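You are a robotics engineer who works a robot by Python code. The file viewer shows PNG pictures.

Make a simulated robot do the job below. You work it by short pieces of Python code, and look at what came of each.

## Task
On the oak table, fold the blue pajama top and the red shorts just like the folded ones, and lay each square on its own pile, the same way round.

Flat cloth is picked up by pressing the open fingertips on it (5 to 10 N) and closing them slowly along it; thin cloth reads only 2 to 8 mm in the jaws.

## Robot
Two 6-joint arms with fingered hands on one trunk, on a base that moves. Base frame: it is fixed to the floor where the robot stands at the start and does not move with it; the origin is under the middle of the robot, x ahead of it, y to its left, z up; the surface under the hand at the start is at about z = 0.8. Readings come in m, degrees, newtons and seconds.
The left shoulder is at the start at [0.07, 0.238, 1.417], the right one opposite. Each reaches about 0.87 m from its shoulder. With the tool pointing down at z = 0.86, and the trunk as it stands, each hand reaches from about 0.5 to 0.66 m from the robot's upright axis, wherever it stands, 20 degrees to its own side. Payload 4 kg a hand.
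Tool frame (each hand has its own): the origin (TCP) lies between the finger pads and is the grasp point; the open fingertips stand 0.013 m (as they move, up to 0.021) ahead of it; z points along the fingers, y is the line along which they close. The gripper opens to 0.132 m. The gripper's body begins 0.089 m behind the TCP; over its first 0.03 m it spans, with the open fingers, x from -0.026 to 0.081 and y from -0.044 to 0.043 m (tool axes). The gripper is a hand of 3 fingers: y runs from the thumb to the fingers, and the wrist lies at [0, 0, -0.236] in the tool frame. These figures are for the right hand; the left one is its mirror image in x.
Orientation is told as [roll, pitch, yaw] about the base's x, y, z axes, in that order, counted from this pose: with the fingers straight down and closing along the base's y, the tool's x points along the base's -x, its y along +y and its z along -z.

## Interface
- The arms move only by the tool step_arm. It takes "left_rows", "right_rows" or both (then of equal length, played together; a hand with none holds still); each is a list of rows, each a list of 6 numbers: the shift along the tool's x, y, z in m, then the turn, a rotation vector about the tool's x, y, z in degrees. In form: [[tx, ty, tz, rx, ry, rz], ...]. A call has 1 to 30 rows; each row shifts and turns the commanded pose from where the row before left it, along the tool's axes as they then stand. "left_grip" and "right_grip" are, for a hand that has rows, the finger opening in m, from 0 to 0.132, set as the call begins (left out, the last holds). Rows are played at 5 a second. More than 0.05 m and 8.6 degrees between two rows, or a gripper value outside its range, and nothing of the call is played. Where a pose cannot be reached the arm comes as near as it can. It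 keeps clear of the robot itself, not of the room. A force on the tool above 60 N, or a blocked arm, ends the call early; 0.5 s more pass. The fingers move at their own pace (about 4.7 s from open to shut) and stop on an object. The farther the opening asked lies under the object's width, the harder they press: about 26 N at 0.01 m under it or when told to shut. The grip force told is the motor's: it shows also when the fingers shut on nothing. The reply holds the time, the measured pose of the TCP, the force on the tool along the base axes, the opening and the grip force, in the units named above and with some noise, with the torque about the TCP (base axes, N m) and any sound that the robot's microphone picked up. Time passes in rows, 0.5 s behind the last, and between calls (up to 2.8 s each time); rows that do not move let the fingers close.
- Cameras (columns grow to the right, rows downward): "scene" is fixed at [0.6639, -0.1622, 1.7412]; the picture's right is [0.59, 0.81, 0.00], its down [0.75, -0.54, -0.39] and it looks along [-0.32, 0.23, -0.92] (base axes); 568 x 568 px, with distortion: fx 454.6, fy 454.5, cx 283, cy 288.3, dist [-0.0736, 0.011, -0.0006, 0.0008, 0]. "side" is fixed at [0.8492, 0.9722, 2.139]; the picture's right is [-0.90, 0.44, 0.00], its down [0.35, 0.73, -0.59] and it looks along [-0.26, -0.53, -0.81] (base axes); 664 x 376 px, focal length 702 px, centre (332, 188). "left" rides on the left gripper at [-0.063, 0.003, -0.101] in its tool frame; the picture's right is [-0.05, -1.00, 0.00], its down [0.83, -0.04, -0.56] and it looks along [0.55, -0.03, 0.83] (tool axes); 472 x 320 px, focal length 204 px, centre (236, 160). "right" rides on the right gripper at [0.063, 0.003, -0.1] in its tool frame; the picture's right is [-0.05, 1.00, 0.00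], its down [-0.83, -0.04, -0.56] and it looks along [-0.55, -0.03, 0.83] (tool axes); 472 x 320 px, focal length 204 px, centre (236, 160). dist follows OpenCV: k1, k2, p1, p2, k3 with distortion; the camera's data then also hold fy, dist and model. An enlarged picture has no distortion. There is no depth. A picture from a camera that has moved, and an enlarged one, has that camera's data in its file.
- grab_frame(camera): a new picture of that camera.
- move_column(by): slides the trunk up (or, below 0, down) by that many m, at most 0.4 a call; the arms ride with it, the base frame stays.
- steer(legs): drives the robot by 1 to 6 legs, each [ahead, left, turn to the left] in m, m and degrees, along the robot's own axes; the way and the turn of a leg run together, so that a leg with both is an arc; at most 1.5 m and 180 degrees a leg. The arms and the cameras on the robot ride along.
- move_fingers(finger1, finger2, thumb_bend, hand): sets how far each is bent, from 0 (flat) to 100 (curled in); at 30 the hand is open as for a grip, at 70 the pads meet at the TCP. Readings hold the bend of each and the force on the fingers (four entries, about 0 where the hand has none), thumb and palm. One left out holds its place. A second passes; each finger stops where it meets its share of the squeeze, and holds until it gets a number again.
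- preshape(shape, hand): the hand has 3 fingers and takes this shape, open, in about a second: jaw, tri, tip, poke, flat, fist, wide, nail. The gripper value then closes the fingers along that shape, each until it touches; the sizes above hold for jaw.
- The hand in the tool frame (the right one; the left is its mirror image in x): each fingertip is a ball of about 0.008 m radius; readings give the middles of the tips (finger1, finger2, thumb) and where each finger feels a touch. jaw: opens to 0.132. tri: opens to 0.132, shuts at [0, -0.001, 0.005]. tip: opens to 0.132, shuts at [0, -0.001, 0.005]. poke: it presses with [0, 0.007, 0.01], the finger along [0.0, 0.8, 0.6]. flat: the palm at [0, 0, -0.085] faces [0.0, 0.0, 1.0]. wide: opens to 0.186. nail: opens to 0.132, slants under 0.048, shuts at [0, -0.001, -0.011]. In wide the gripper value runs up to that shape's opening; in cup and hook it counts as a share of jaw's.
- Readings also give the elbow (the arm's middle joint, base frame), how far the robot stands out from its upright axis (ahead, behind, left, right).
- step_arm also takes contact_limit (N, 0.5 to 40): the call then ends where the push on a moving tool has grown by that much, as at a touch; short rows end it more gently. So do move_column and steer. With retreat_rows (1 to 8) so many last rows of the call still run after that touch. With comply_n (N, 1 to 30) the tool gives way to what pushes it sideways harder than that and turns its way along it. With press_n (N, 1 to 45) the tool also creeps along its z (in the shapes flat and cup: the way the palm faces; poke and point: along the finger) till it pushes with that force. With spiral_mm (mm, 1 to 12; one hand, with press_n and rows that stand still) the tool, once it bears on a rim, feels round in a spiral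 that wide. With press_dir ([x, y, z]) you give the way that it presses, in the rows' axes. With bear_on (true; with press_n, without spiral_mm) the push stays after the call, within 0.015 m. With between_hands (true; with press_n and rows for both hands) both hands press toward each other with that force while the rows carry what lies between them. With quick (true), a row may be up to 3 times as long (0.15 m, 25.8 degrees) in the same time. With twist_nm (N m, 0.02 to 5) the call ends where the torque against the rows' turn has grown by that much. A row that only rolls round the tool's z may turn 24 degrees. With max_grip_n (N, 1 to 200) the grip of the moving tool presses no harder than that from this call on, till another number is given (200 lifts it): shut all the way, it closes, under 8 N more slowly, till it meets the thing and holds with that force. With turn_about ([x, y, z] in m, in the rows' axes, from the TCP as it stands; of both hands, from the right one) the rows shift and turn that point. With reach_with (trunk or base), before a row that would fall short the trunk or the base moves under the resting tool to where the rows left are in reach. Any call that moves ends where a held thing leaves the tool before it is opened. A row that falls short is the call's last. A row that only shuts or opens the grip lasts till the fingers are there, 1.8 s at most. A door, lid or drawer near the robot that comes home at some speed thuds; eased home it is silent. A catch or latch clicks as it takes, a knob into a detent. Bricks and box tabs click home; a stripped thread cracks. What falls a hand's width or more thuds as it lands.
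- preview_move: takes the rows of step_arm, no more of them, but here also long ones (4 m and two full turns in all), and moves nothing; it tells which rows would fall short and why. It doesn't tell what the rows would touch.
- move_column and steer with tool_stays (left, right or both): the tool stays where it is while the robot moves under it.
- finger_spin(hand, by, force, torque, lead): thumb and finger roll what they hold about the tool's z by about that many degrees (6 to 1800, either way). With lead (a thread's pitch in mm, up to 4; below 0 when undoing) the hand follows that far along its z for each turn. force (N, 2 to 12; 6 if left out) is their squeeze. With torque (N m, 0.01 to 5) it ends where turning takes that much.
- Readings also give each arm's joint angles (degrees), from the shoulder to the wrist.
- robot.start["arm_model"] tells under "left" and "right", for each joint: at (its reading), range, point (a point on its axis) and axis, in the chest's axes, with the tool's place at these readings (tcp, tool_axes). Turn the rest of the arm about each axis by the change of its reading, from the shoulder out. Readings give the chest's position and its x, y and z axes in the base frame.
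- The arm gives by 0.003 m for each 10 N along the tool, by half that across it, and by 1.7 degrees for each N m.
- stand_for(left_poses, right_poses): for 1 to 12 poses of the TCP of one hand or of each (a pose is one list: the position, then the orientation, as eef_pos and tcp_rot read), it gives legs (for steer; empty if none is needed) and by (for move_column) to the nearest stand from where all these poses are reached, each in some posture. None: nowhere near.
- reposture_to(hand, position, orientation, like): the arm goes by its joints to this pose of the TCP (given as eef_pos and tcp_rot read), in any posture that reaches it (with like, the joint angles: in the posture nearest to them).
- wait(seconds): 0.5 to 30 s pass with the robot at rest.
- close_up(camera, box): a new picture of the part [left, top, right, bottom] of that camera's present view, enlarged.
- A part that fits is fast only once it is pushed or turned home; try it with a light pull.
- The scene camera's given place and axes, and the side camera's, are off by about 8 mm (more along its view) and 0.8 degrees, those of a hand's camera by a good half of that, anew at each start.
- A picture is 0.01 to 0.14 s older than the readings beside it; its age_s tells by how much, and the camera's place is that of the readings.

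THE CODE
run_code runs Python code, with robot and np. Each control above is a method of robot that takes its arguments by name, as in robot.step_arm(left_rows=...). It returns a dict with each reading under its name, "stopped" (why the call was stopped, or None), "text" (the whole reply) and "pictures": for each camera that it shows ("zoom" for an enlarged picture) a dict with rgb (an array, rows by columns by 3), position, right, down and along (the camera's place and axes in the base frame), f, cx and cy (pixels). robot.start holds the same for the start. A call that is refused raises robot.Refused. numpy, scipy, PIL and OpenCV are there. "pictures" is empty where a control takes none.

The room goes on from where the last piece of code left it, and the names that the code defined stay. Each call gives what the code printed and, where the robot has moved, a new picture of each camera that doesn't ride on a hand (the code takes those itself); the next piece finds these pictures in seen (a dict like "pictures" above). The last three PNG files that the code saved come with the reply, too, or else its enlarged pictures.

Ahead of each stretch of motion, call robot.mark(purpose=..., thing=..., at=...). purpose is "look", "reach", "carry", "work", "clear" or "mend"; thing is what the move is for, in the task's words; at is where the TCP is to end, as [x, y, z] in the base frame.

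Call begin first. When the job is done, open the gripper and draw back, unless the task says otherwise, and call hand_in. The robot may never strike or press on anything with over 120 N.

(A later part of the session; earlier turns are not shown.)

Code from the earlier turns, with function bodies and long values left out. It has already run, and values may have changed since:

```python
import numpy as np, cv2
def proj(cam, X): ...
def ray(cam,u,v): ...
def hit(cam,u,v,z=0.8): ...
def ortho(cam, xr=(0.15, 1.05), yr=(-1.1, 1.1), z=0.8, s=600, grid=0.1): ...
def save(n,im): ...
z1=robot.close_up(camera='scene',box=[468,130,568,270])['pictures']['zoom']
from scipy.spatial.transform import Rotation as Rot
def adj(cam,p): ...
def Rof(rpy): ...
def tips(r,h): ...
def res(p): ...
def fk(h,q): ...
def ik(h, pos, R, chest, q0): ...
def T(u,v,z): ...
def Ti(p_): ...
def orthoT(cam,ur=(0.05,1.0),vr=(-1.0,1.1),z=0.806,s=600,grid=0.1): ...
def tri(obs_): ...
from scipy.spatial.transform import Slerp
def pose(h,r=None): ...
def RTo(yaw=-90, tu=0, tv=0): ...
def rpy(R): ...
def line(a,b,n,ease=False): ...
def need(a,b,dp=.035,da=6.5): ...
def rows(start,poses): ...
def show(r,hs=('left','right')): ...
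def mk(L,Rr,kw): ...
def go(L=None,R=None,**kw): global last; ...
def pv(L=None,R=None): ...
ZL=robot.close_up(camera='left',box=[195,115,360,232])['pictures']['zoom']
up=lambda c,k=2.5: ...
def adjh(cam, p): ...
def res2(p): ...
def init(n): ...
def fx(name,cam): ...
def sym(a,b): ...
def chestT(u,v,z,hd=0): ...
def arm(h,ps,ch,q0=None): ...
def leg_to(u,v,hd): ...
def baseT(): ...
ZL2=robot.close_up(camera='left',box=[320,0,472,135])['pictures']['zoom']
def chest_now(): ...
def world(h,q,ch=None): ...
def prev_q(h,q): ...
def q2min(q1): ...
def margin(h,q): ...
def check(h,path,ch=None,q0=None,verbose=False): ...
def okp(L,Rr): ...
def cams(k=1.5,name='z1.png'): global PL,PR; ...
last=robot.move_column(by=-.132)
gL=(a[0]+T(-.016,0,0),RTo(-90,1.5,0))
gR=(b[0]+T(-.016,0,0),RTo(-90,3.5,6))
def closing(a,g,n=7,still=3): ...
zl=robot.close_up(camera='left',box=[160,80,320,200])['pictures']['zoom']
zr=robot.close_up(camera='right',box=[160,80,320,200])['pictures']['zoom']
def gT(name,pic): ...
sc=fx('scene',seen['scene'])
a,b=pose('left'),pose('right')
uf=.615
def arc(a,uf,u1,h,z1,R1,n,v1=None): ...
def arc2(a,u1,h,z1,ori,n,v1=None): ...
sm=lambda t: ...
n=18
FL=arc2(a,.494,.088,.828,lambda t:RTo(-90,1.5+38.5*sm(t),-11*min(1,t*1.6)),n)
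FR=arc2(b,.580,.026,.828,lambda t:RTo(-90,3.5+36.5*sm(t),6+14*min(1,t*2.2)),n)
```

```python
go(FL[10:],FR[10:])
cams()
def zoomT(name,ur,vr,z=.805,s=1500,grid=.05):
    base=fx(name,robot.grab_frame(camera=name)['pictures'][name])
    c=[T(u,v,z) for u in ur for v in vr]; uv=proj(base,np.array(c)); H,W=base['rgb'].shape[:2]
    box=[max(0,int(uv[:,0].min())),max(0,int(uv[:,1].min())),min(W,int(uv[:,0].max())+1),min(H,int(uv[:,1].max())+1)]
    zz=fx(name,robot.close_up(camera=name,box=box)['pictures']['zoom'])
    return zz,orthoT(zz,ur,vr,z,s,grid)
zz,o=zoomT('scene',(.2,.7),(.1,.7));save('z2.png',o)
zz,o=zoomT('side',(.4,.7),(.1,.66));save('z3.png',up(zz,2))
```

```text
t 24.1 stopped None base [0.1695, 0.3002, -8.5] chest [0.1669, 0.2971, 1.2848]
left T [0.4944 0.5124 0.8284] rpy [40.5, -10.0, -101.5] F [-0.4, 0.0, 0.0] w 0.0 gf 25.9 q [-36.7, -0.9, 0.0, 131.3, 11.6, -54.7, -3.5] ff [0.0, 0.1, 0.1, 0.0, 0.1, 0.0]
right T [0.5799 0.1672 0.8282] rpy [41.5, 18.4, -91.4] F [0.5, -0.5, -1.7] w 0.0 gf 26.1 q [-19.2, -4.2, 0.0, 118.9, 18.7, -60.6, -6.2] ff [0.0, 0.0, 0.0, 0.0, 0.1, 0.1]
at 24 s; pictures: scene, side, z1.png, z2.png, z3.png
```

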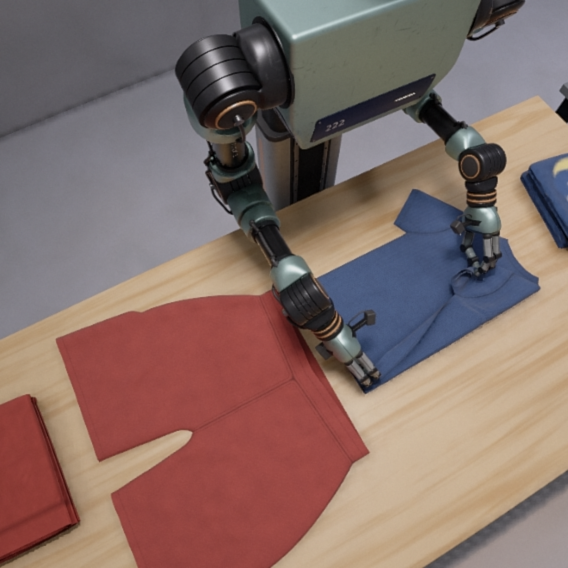

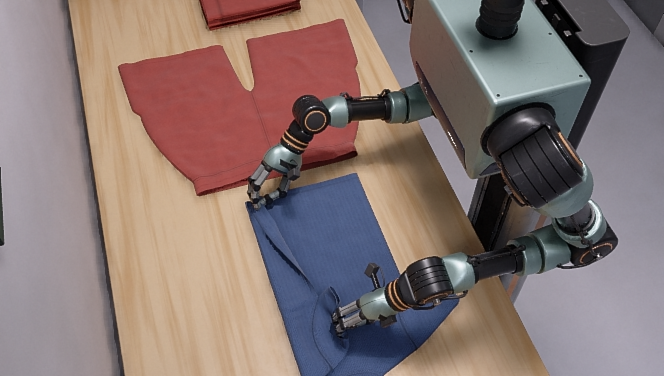

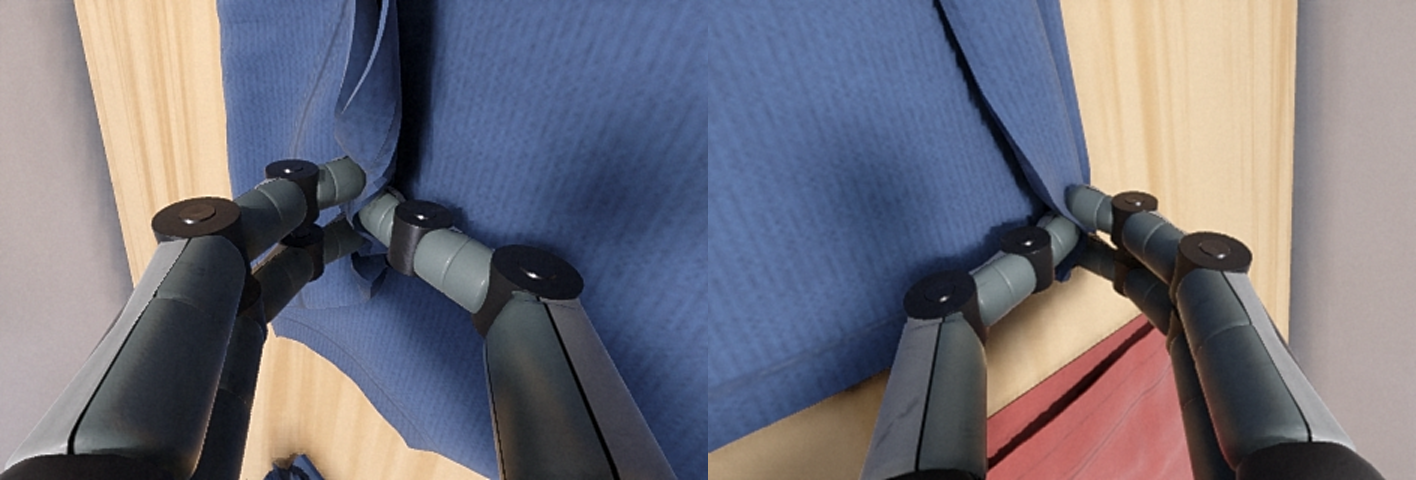

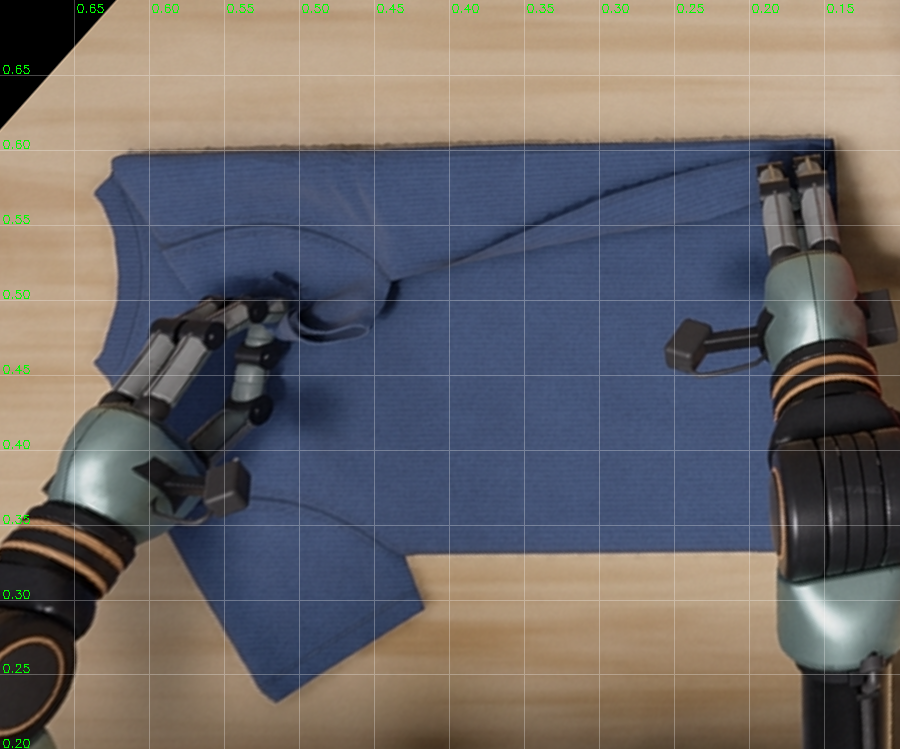

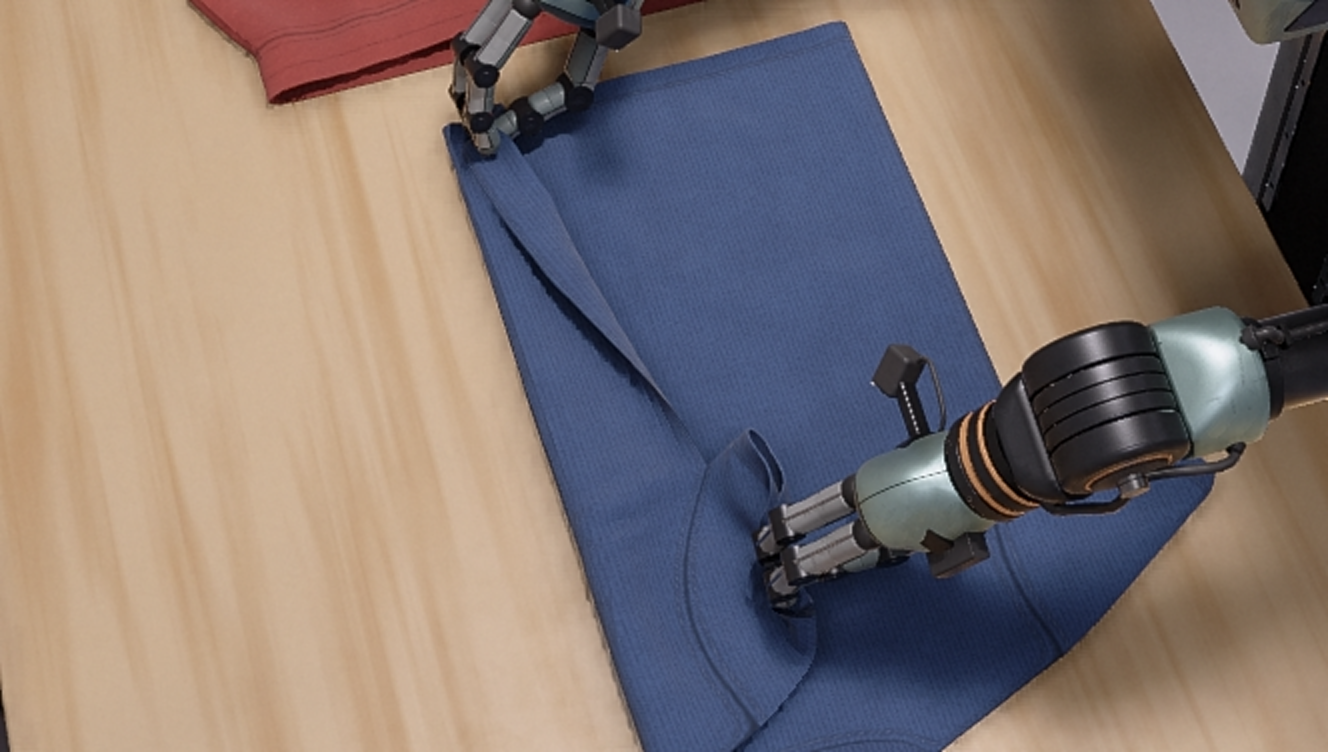

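```python
cA,cB,cS=fx('left',ZL),fx('left',ZL2),fx('scene',z1)
for nm,o in {'tip top far':[(cA,110/2.5,500/2.5),(cB,477/2.5,511/2.5)],'tip2':[(cA,124/2.5,471/2.5),(cB,441/2.5,514/2.5)],'tip3':[(cA,152/2.5,408/2.5),(cB,456/2.5,435/2.5)]}.items():
    X,e_=tri(o);print(nm,Ti(X).round(4),np.round(e_,4))
for z in(.84,.845,.85,.855):
    a_,b_=Ti(hit(cA,110/2.5,500/2.5,z)),Ti(hit(cA,147/2.5,265/2.5,z));print(z,a_.round(3),b_.round(3),np.linalg.norm(a_-b_).round(4))
    print('  right edge top',[Ti(hit(cA,u/2.5,v/2.5,z)).round(3)[:2].tolist() for u,v in[(258,184),(620,272),(1040,405)]],' left edge',[Ti(hit(cA,u/2.5,v/2.5,z)).round(3)[:2].tolist() for u,v in[(170,610),(450,700),(735,769)]],'left edge B',[Ti(hit(cB,u/2.5,v/2.5,z)).round(3)[:2].tolist() for u,v in[(560,730),(1150,792)]],'fold',[Ti(hit(cA,u/2.5,v/2.5,z)).round(3)[:2].tolist() for u,v in[(1045,455),(790,742)]])
print('bottom right edge',[Ti(hit(cA,u/2.5,v/2.5,.802)).round(3)[:2].tolist() for u,v in[(325,45),(1020,283)]],[Ti(hit(cS,u,v,.802)).round(3)[:2].tolist() for u,v in[(470,481),(312,205)]])
print('scene top right edge',[Ti(hit(cS,u,v,.85)).round(3)[:2].tolist() for u,v in[(535,432),(355,158)]],'fold',[Ti(hit(cS,u,v,.85)).round(3)[:2].tolist() for u,v in[(375,137),(567,83)]])
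```

```text
tip top far [0.5905 0.8862 0.8508] [0.0003 0.0003]
tip2 [0.5918 0.8947 0.831 ] [0.0004 0.0004]
tip3 [0.5869 0.8838 0.8102] [0.0006 0.0006]
0.84 [0.595 0.9   0.84 ] [0.577 0.791 0.84 ] 0.1103
  right edge top [[0.545, 0.756], [0.446, 0.769], [0.33, 0.794]]  left edge [[0.576, 0.957], [0.469, 0.983], [0.363, 0.995]] left edge B [[0.554, 0.947], [0.424, 0.964]] fold [[0.322, 0.812], [0.349, 0.972]]
0.845 [0.593 0.893 0.845] [0.575 0.786 0.845] 0.1084
  right edge top [[0.543, 0.752], [0.447, 0.765], [0.332, 0.789]]  left edge [[0.574, 0.95], [0.47, 0.975], [0.365, 0.987]] left edge B [[0.556, 0.944], [0.429, 0.961]] fold [[0.324, 0.807], [0.351, 0.964]]
0.85 [0.591 0.887 0.85 ] [0.574 0.782 0.85 ] 0.1066
  right edge top [[0.542, 0.748], [0.447, 0.761], [0.335, 0.785]]  left edge [[0.573, 0.943], [0.47, 0.968], [0.367, 0.979]] left edge B [[0.559, 0.941], [0.433, 0.958]] fold [[0.327, 0.802], [0.354, 0.956]]
0.855 [0.589 0.881 0.855] [0.572 0.777 0.855] 0.1047
  right edge top [[0.541, 0.745], [0.448, 0.756], [0.338, 0.78]]  left edge [[0.571, 0.935], [0.47, 0.96], [0.369, 0.971]] left edge B [[0.561, 0.938], [0.437, 0.955]] fold [[0.33, 0.798], [0.356, 0.949]]
bottom right edge [[0.534, 0.734], [0.332, 0.783]] [[0.536, 0.735], [0.334, 0.781]]
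scene top right edge [[0.536, 0.748], [0.337, 0.784]] fold [[0.33, 0.805], [0.354, 0.938]]
at 24 s; pictures: none, as the robot has not moved
```

```python
a,b=pose('left'),pose('right')
from scipy.interpolate import CubicSpline, PchipInterpolator
def spline(way,n,ori,kind='cubic'):
    # way: table-frame points, first is the start; ori(t)->R
    W=np.array(way,float); d=np.r_[0,np.cumsum(np.linalg.norm(np.diff(W,axis=0),axis=1)**.75+1e-6)]; d/=d[-1]
    f=CubicSpline(d,W,bc_type='natural') if kind=='cubic' else PchipInterpolator(d,W)
    return [(T(*f(i/n)),ori(i/n)) for i in range(1,n+1)]
n=10
L=spline([Ti(a[0]),(.535,.513,.868),(.578,.514,.878),(.555,.514,.848),(.520,.514,.826)],n,lambda t:RTo(-90,40,-11))
Rr=spline([Ti(b[0]),(.586,.166,.832),(.594,.166,.834),(.591,.166,.829),(.586,.166,.826)],n,lambda t:RTo(-90,40,20))
if okp(L,Rr):
    robot.mark(purpose='work',thing='blue pajama top',at=L[-1][0].tolist())
    go(L,Rr)
    cams()
    zz,o=zoomT('scene',(.2,.7),(.1,.7));save('z2.png',o)
```

```text
every row is in reach
t 26.5 stopped None base [0.1695, 0.3002, -8.5] chest [0.1663, 0.297, 1.2848]
left T [0.5205 0.5137 0.826 ] rpy [40.6, -10.0, -102.0] F [-0.6, 0.2, 0.5] w 0.0 gf 26.3 q [-31.3, 0.3, 0.0, 128.0, 12.1, -56.7, -2.6] ff [0.0, 0.0, 0.0, 0.0, 0.1, 0.0]
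right T [0.5861 0.1659 0.8256] rpy [41.6, 18.4, -91.3] F [0.8, -0.5, -1.6] w 0.0 gf 26.0 q [-18.1, -3.7, 0.0, 117.5, 19.0, -60.3, -6.0] ff [0.0, 0.0, 0.0, 0.0, 0.0, 0.0]
at 27 s; pictures: scene, side, z1.png, z2.png
```

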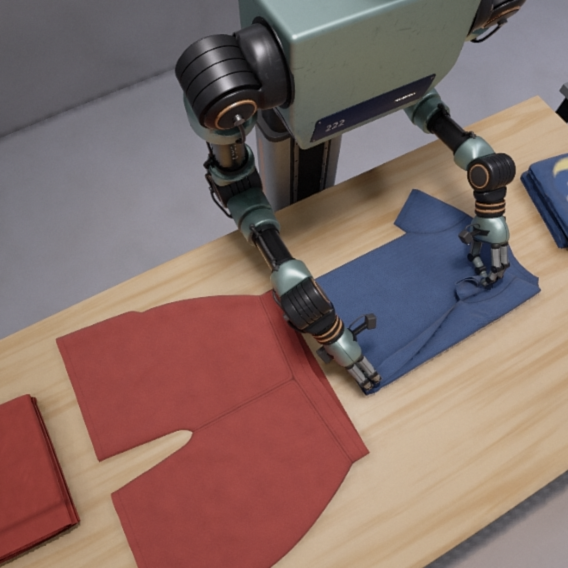

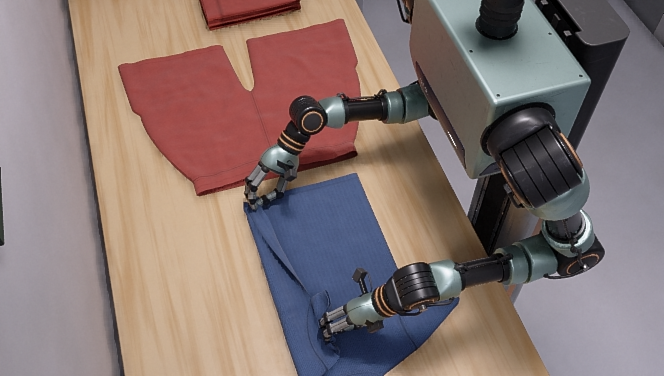

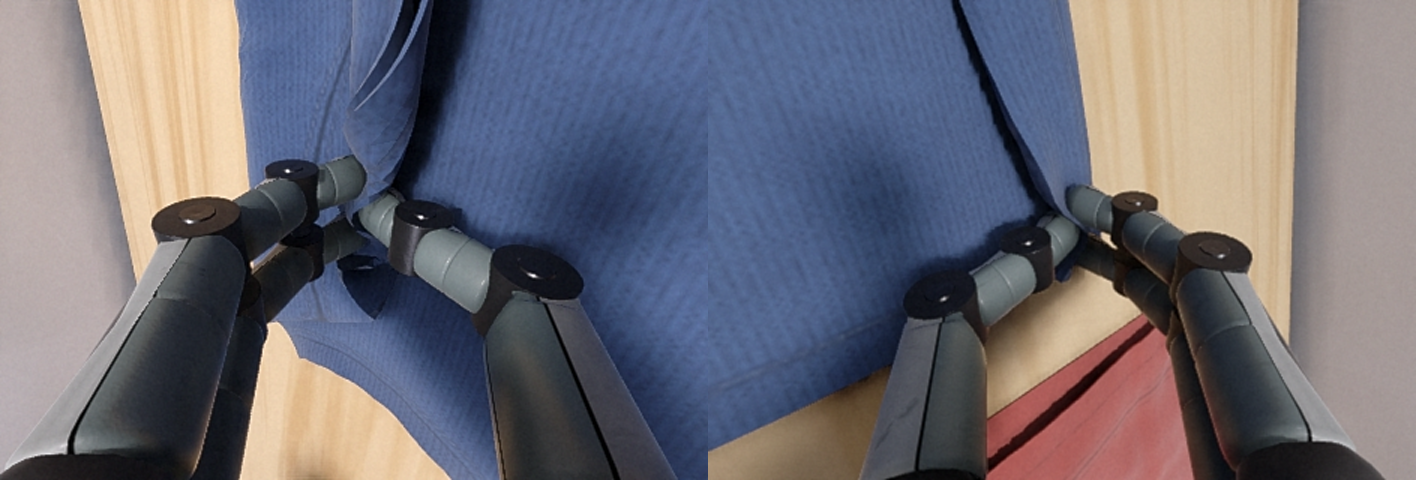

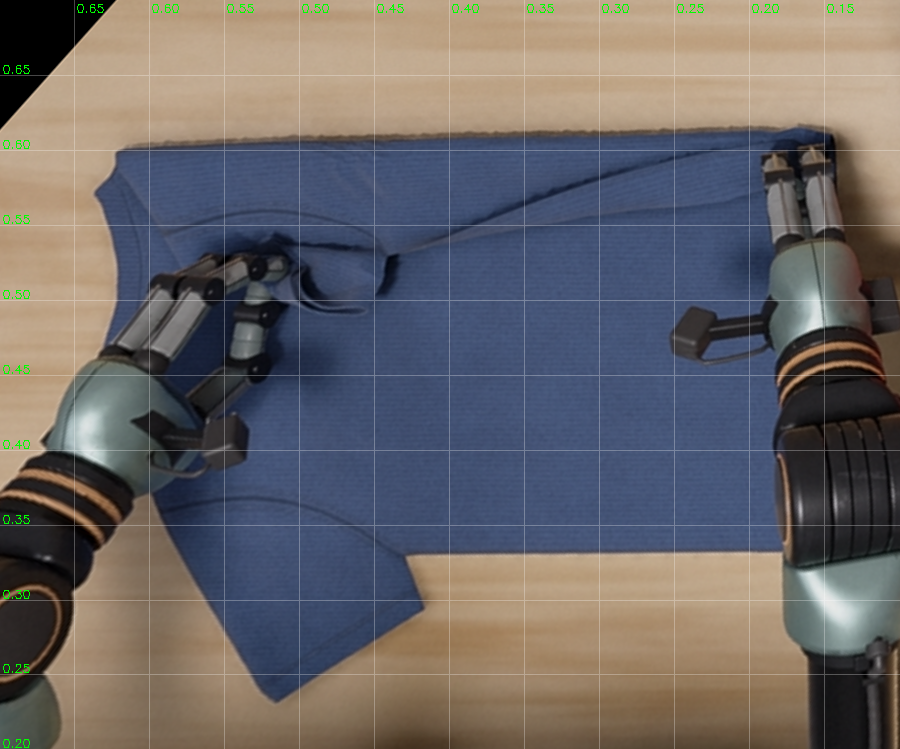

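```python
a,b=pose('left'),pose('right')
n=7
L=line(a,(T(.508,.514,.828),RTo(-90,16,-11)),n);Rr=line(b,(T(.574,.166,.828),RTo(-90,16,17)),n)
check('left',L);check('right',Rr)
if okp(L,Rr):
    robot.mark(purpose='clear',thing='blue pajama top',at=L[-1][0].tolist())
    go(L,Rr,left_grip=.04,right_grip=.04)
    cams()
    zz,o=zoomT('scene',(.2,.7),(.1,.7));save('z2.png',o)
    zz,o=zoomT('side',(.4,.7),(.1,.66));save('z3.png',up(zz,2))
```

```text
left margin (10.2, 0, 2) bad [] end [-15.   2.   0. 125.  13. -94.   4.]
right margin (3.6, 6, 2) bad [] end [ -3.  -5.   0. 113.  12. -94.   1.]
every row is in reach
t 28.9 stopped None base [0.1695, 0.3002, -8.5] chest [0.1675, 0.2972, 1.2848]
left T [0.5084 0.5151 0.8275] rpy [15.7, -11.1, -99.6] F [-0.4, 0.1, 0.2] w 0.0409 gf 0.0 q [-15.1, 2.1, 0.0, 125.8, 12.8, -94.5, 3.9] ff [0.0, 0.0, 0.1, 0.0, 0.1, 0.0]
right T [0.5747 0.1657 0.8286] rpy [16.4, 16.8, -95.3] F [0.4, -0.2, -0.7] w 0.0409 gf 0.2 q [-3.1, -4.7, 0.0, 113.6, 12.6, -94.4, 1.2] ff [0.0, 0.1, 0.0, 0.0, 0.1, 0.0]
at 29 s; pictures: scene, side, z1.png, z2.png, z3.png
```

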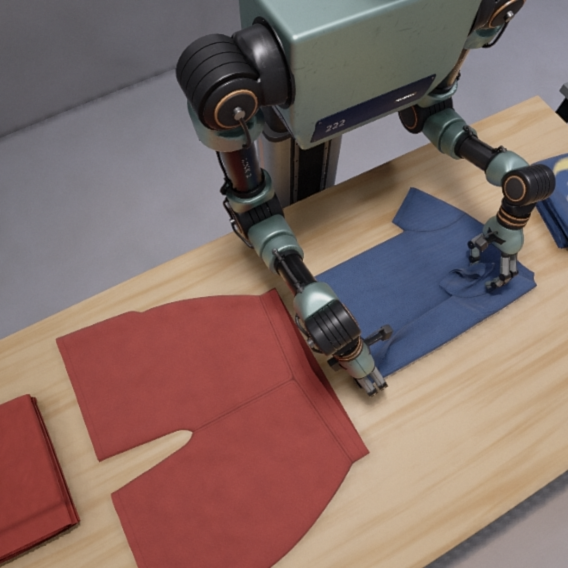

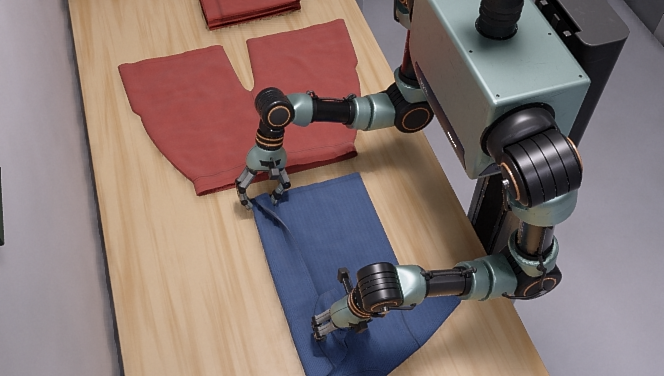

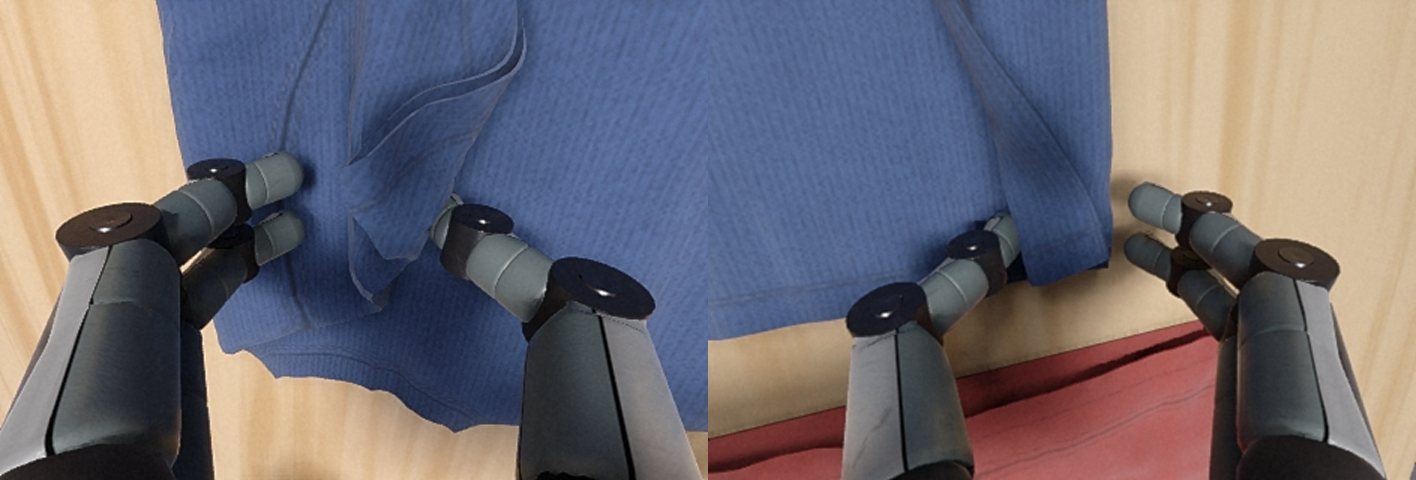

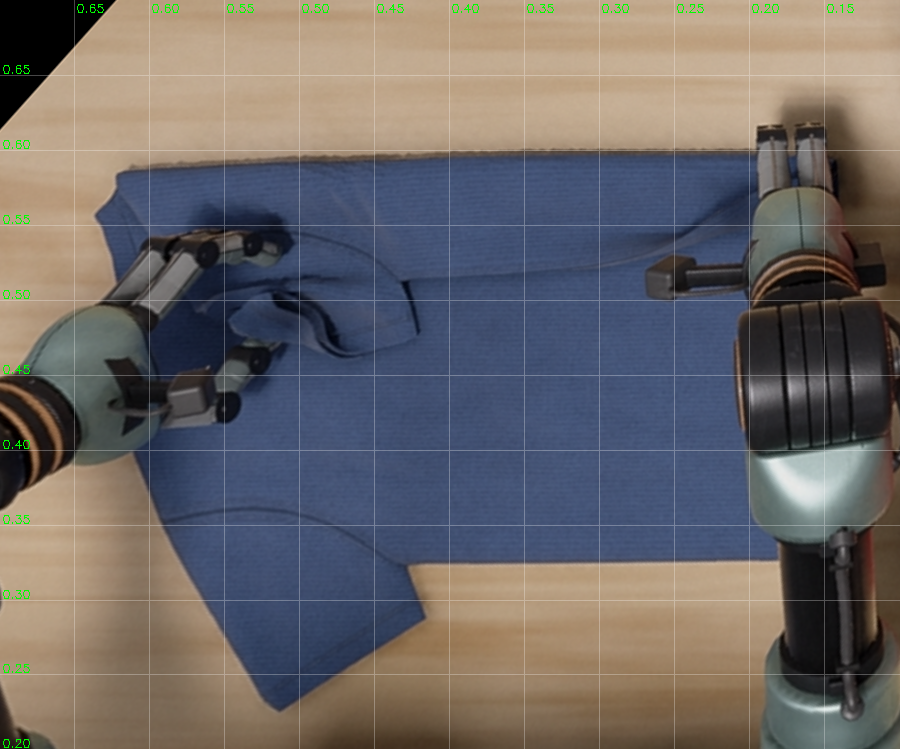

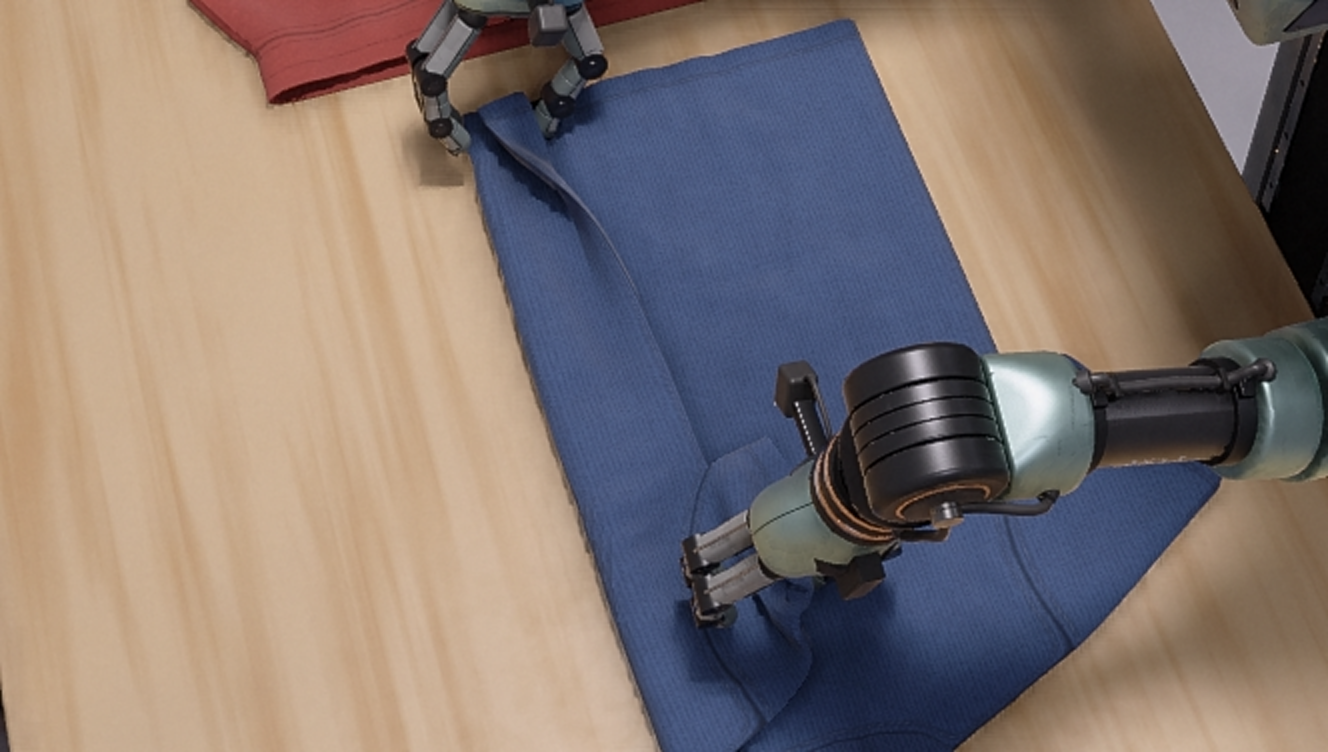

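```python
a,b=pose('left'),pose('right')
n=12
L=spline([Ti(a[0]),(.48,.515,.829),(.44,.515,.828),(.405,.515,.830)],n,lambda t:RTo(-90,16-17*sm(t*2),-11))
Rr=spline([Ti(b[0]),(.55,.166,.831),(.515,.166,.829),(.485,.166,.831)],n,lambda t:RTo(-90,16-17*sm(t*2),17))
check('left',L);check('right',Rr)
if okp(L,Rr):
    robot.mark(purpose='work',thing='blue pajama top',at=L[-1][0].tolist())
    go(L,Rr)
    cams()
    zz,o=zoomT('scene',(.2,.7),(.1,.7));save('z2.png',o)
    zz,o=zoomT('side',(.4,.7),(.1,.66));save('z3.png',up(zz,2))
```

```text
left margin (2.0, 5, 6) bad [] end [ -21.    3.    0.  132.   15. -111.    7.]
right margin (1.8, 11, 6) bad [] end [  -6.   -6.    0.  118.   12. -113.    4.]
every row is in reach
t 31.7 stopped None base [0.1695, 0.3002, -8.5] chest [0.1669, 0.297, 1.2848]
left T [0.4045 0.5145 0.8299] rpy [-0.6, -11.1, -98.2] F [-0.2, 0.2, 0.0] w 0.0409 gf 0.0 q [-21.9, 2.5, 0.0, 133.0, 14.4, -110.9, 6.2] ff [0.1, 0.0, 0.0, 0.0, 0.1, 0.0]
right T [0.4846 0.1662 0.8306] rpy [-1.0, 17.0, -98.5] F [-0.4, 0.3, -0.5] w 0.0407 gf 0.1 q [-6.5, -5.4, 0.0, 119.0, 12.7, -113.1, 4.3] ff [0.0, 0.0, 0.0, 0.0, 0.1, 0.1]
at 32 s; pictures: scene, side, z1.png, z2.png, z3.png
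```

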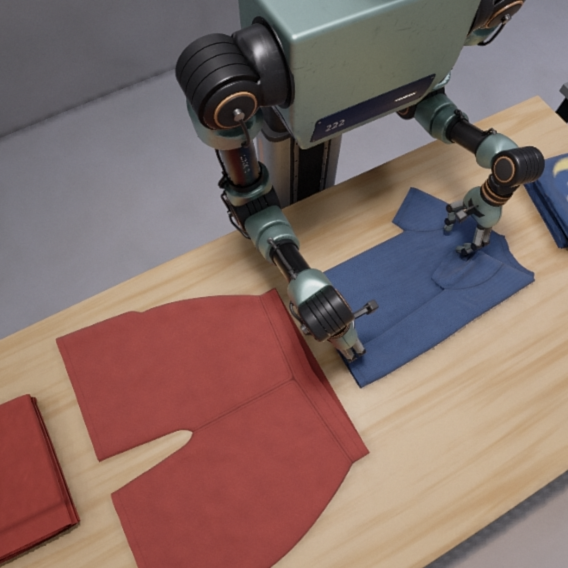

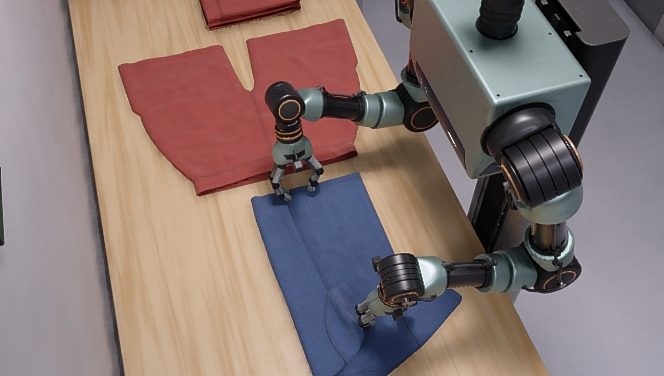

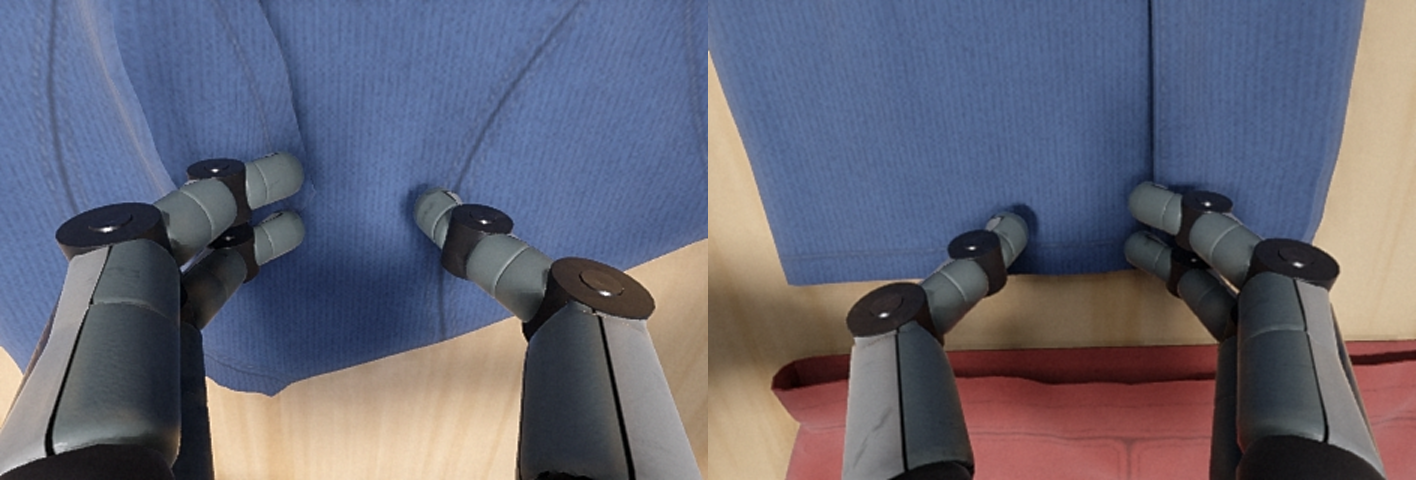

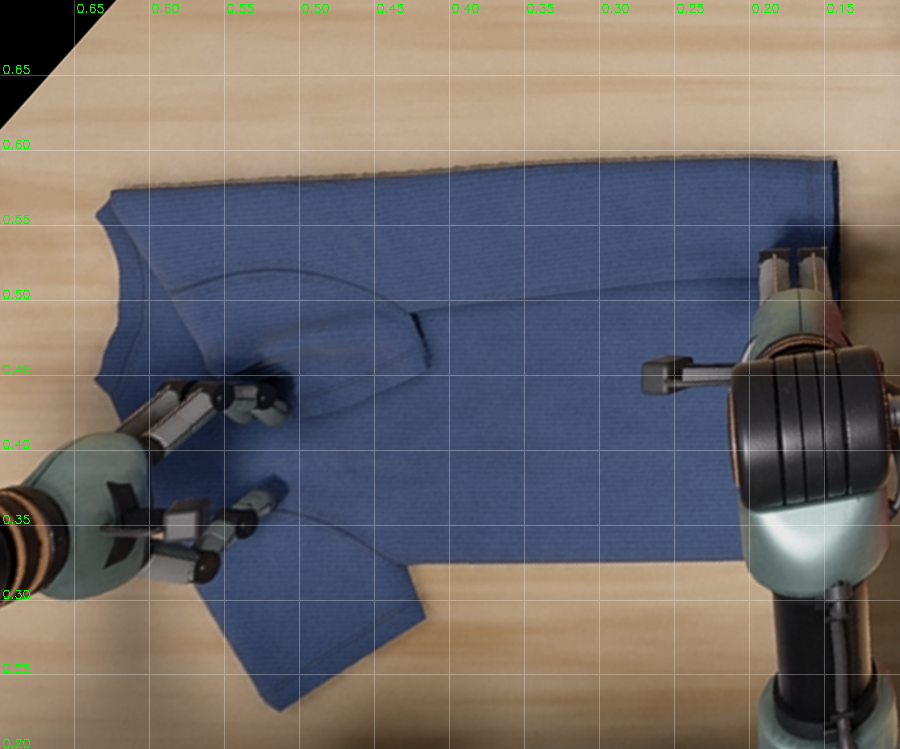

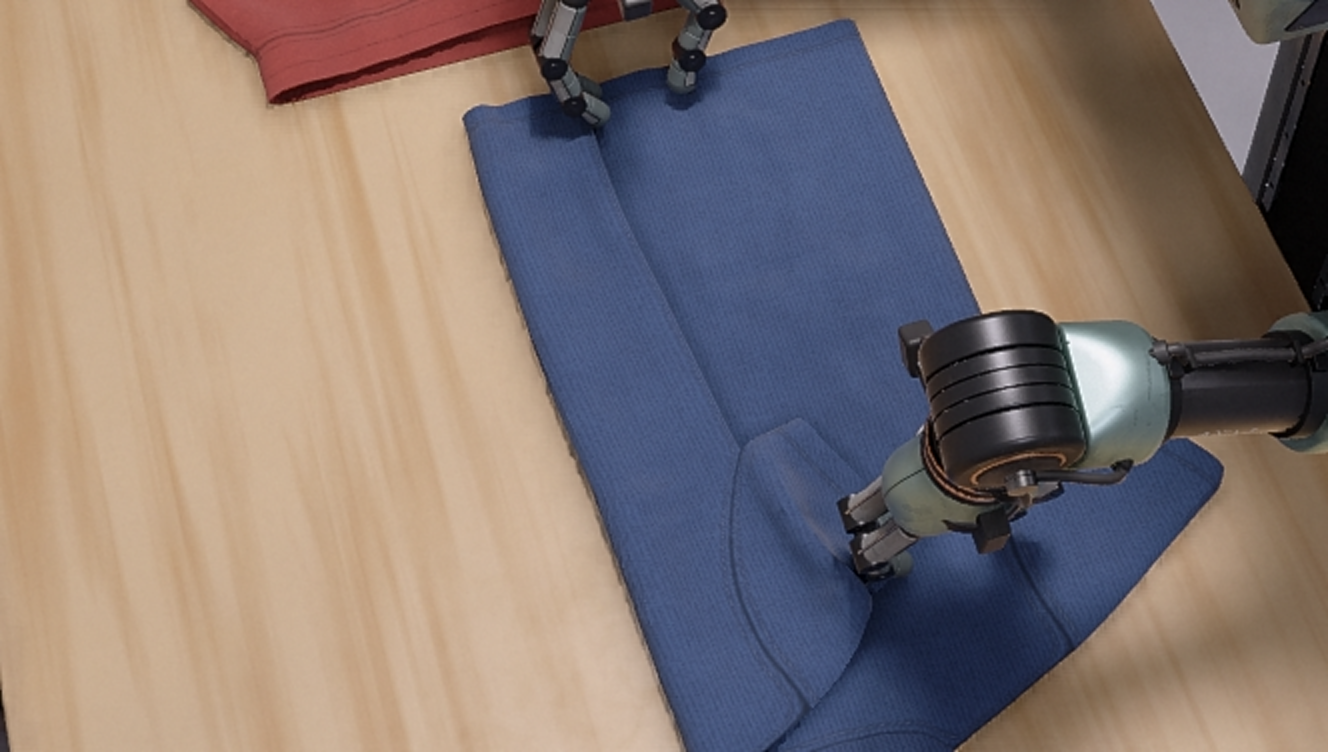

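```python
zs_,o1=zoomT('scene',(.33,.60),(.42,.66),z=.808,s=2600,grid=.02)
zl_=fx('left',robot.grab_frame(camera='left')['pictures']['left'])
o2=orthoT(zl_,(.33,.60),(.42,.66),.808,2600,.02)
enh=lambda im: np.clip((im.astype(float)-30)*2.0,0,255).astype(np.uint8)
save('z1.png',np.hstack([enh(o1),o2]))
z2_=robot.close_up(camera='scene',box=[335,345,395,400])['pictures']['zoom']
z3_=robot.close_up(camera='right',box=[200,120,472,230])['pictures']['zoom']
save('z2.png',enh(up(z2_,1.5)));save('z3.png',up(z3_,2.5))
```

```text
at 32 s; pictures: z1.png, z2.png, z3.png
```

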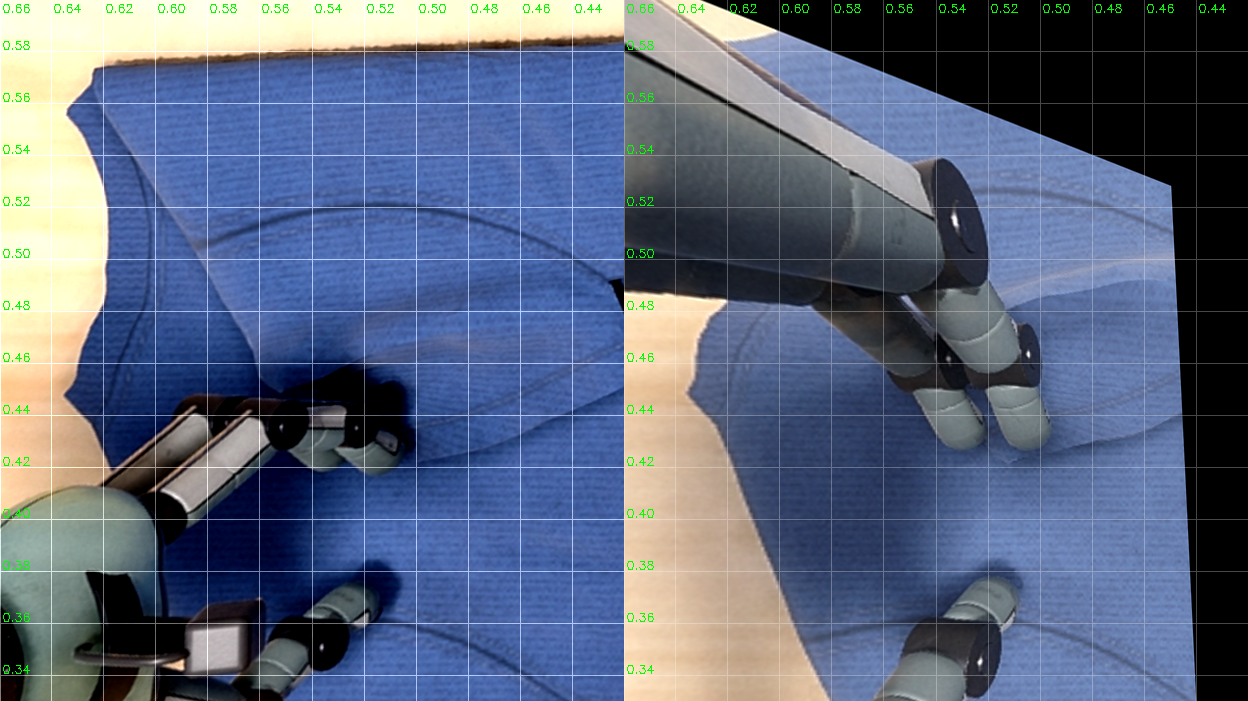

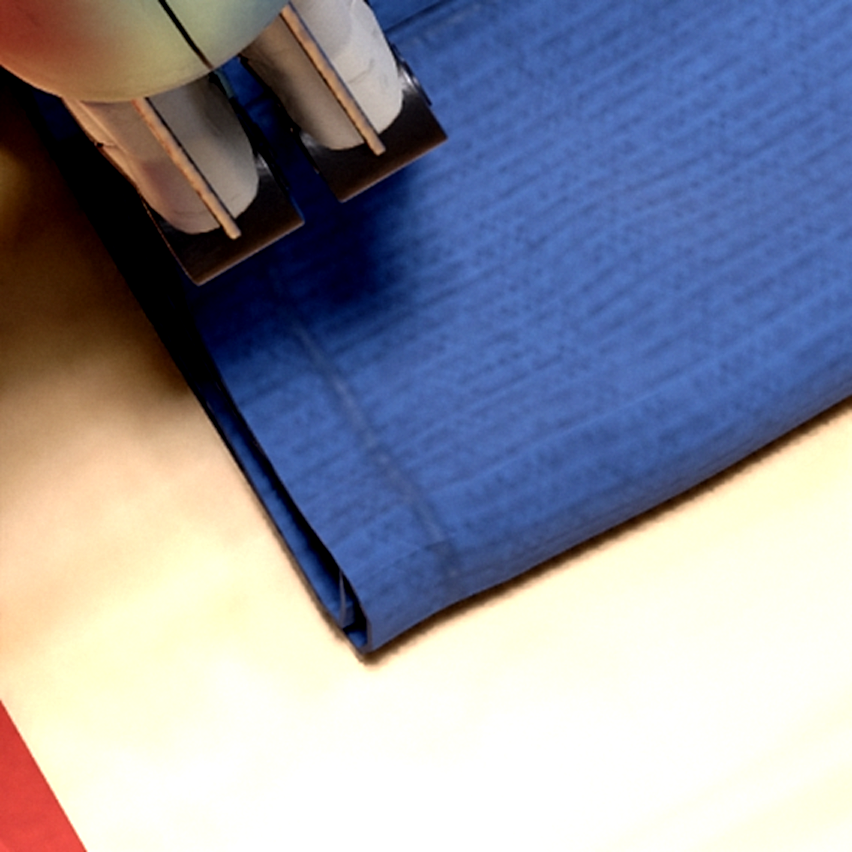

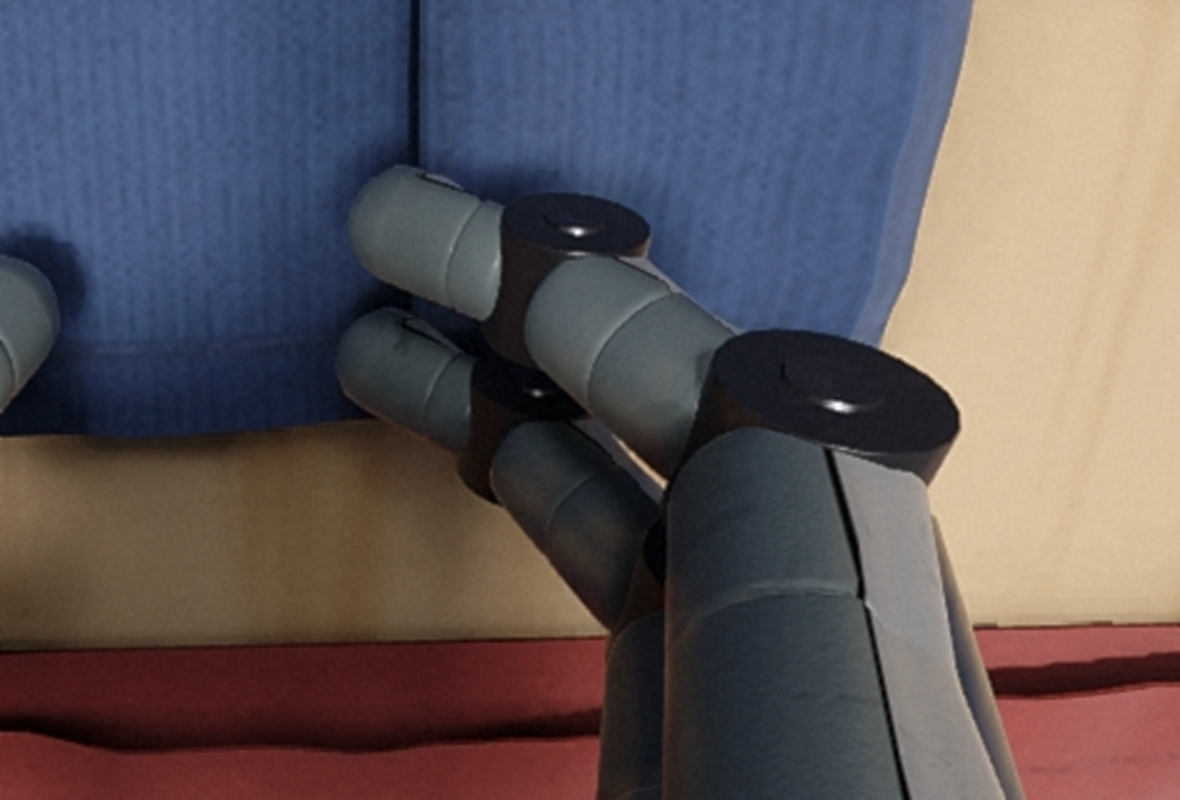

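```python
def tip_pose(h,i,pT,R):
    return (T(*pT)-R@np.array(last[h+'_fingertips'][i]),R)
a,b=pose('left'),pose('right')
Rl=RTo(-90,20,-8)
t0=tip_pose('left',2,(.522,.535,.8182),Rl); t1=tip_pose('left',2,(.550,.535,.8182),Rl)
p0=Ti(t0[0])
n=10
L=spline([Ti(a[0]),(.43,.519,.852),(.51,.531,.858),p0],n,lambda t:RTo(-90,-1+21*sm(t*1.2),-11+3*t))+line(t0,t1,4)
Rr=line(b,(T(.485,.166,.86),RTo(-90,6,17)),5);Rr+=[Rr[-1]]*9
check('left',L);check('right',Rr)
if okp(L,Rr):
    robot.mark(purpose='mend',thing='blue pajama top',at=t1[0].tolist())
    go(L,Rr)
    cams()
    zz,o=zoomT('scene',(.2,.7),(.1,.7));save('z2.png',o)
    zz,o=zoomT('side',(.4,.7),(.1,.66));save('z3.png',up(zz,2))
```

```text
left margin (2.3, 0, 6) bad [] end [ -5.   5.   0. 117.  12. -91.   4.]
right margin (1.5, 13, 2) bad [] end [  -9.   -8.    0.  127.   10. -112.    2.]
every row is in reach
t 35.4 stopped None base [0.1695, 0.3002, -8.5] chest [0.1679, 0.2971, 1.2848]
left T [0.5777 0.5365 0.8316] rpy [19.9, -7.8, -99.8] F [-0.7, -0.1, -0.3] w 0.0409 gf 0.1 q [-5.4, 4.2, 0.0, 117.2, 11.6, -91.4, 3.4] ff [0.1, 0.1, 0.0, 0.0, 0.0, 0.0]
right T [0.4852 0.1665 0.859 ] rpy [6.0, 16.7, -97.3] F [0.2, -0.1, -0.9] w 0.0407 gf 0.0 q [-9.8, -7.4, 0.0, 127.4, 10.3, -111.7, 2.5] ff [0.1, 0.0, 0.0, 0.0, 0.1, 0.0]
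at 35 s; pictures: scene, side, z1.png, z2.png, z3.png
```

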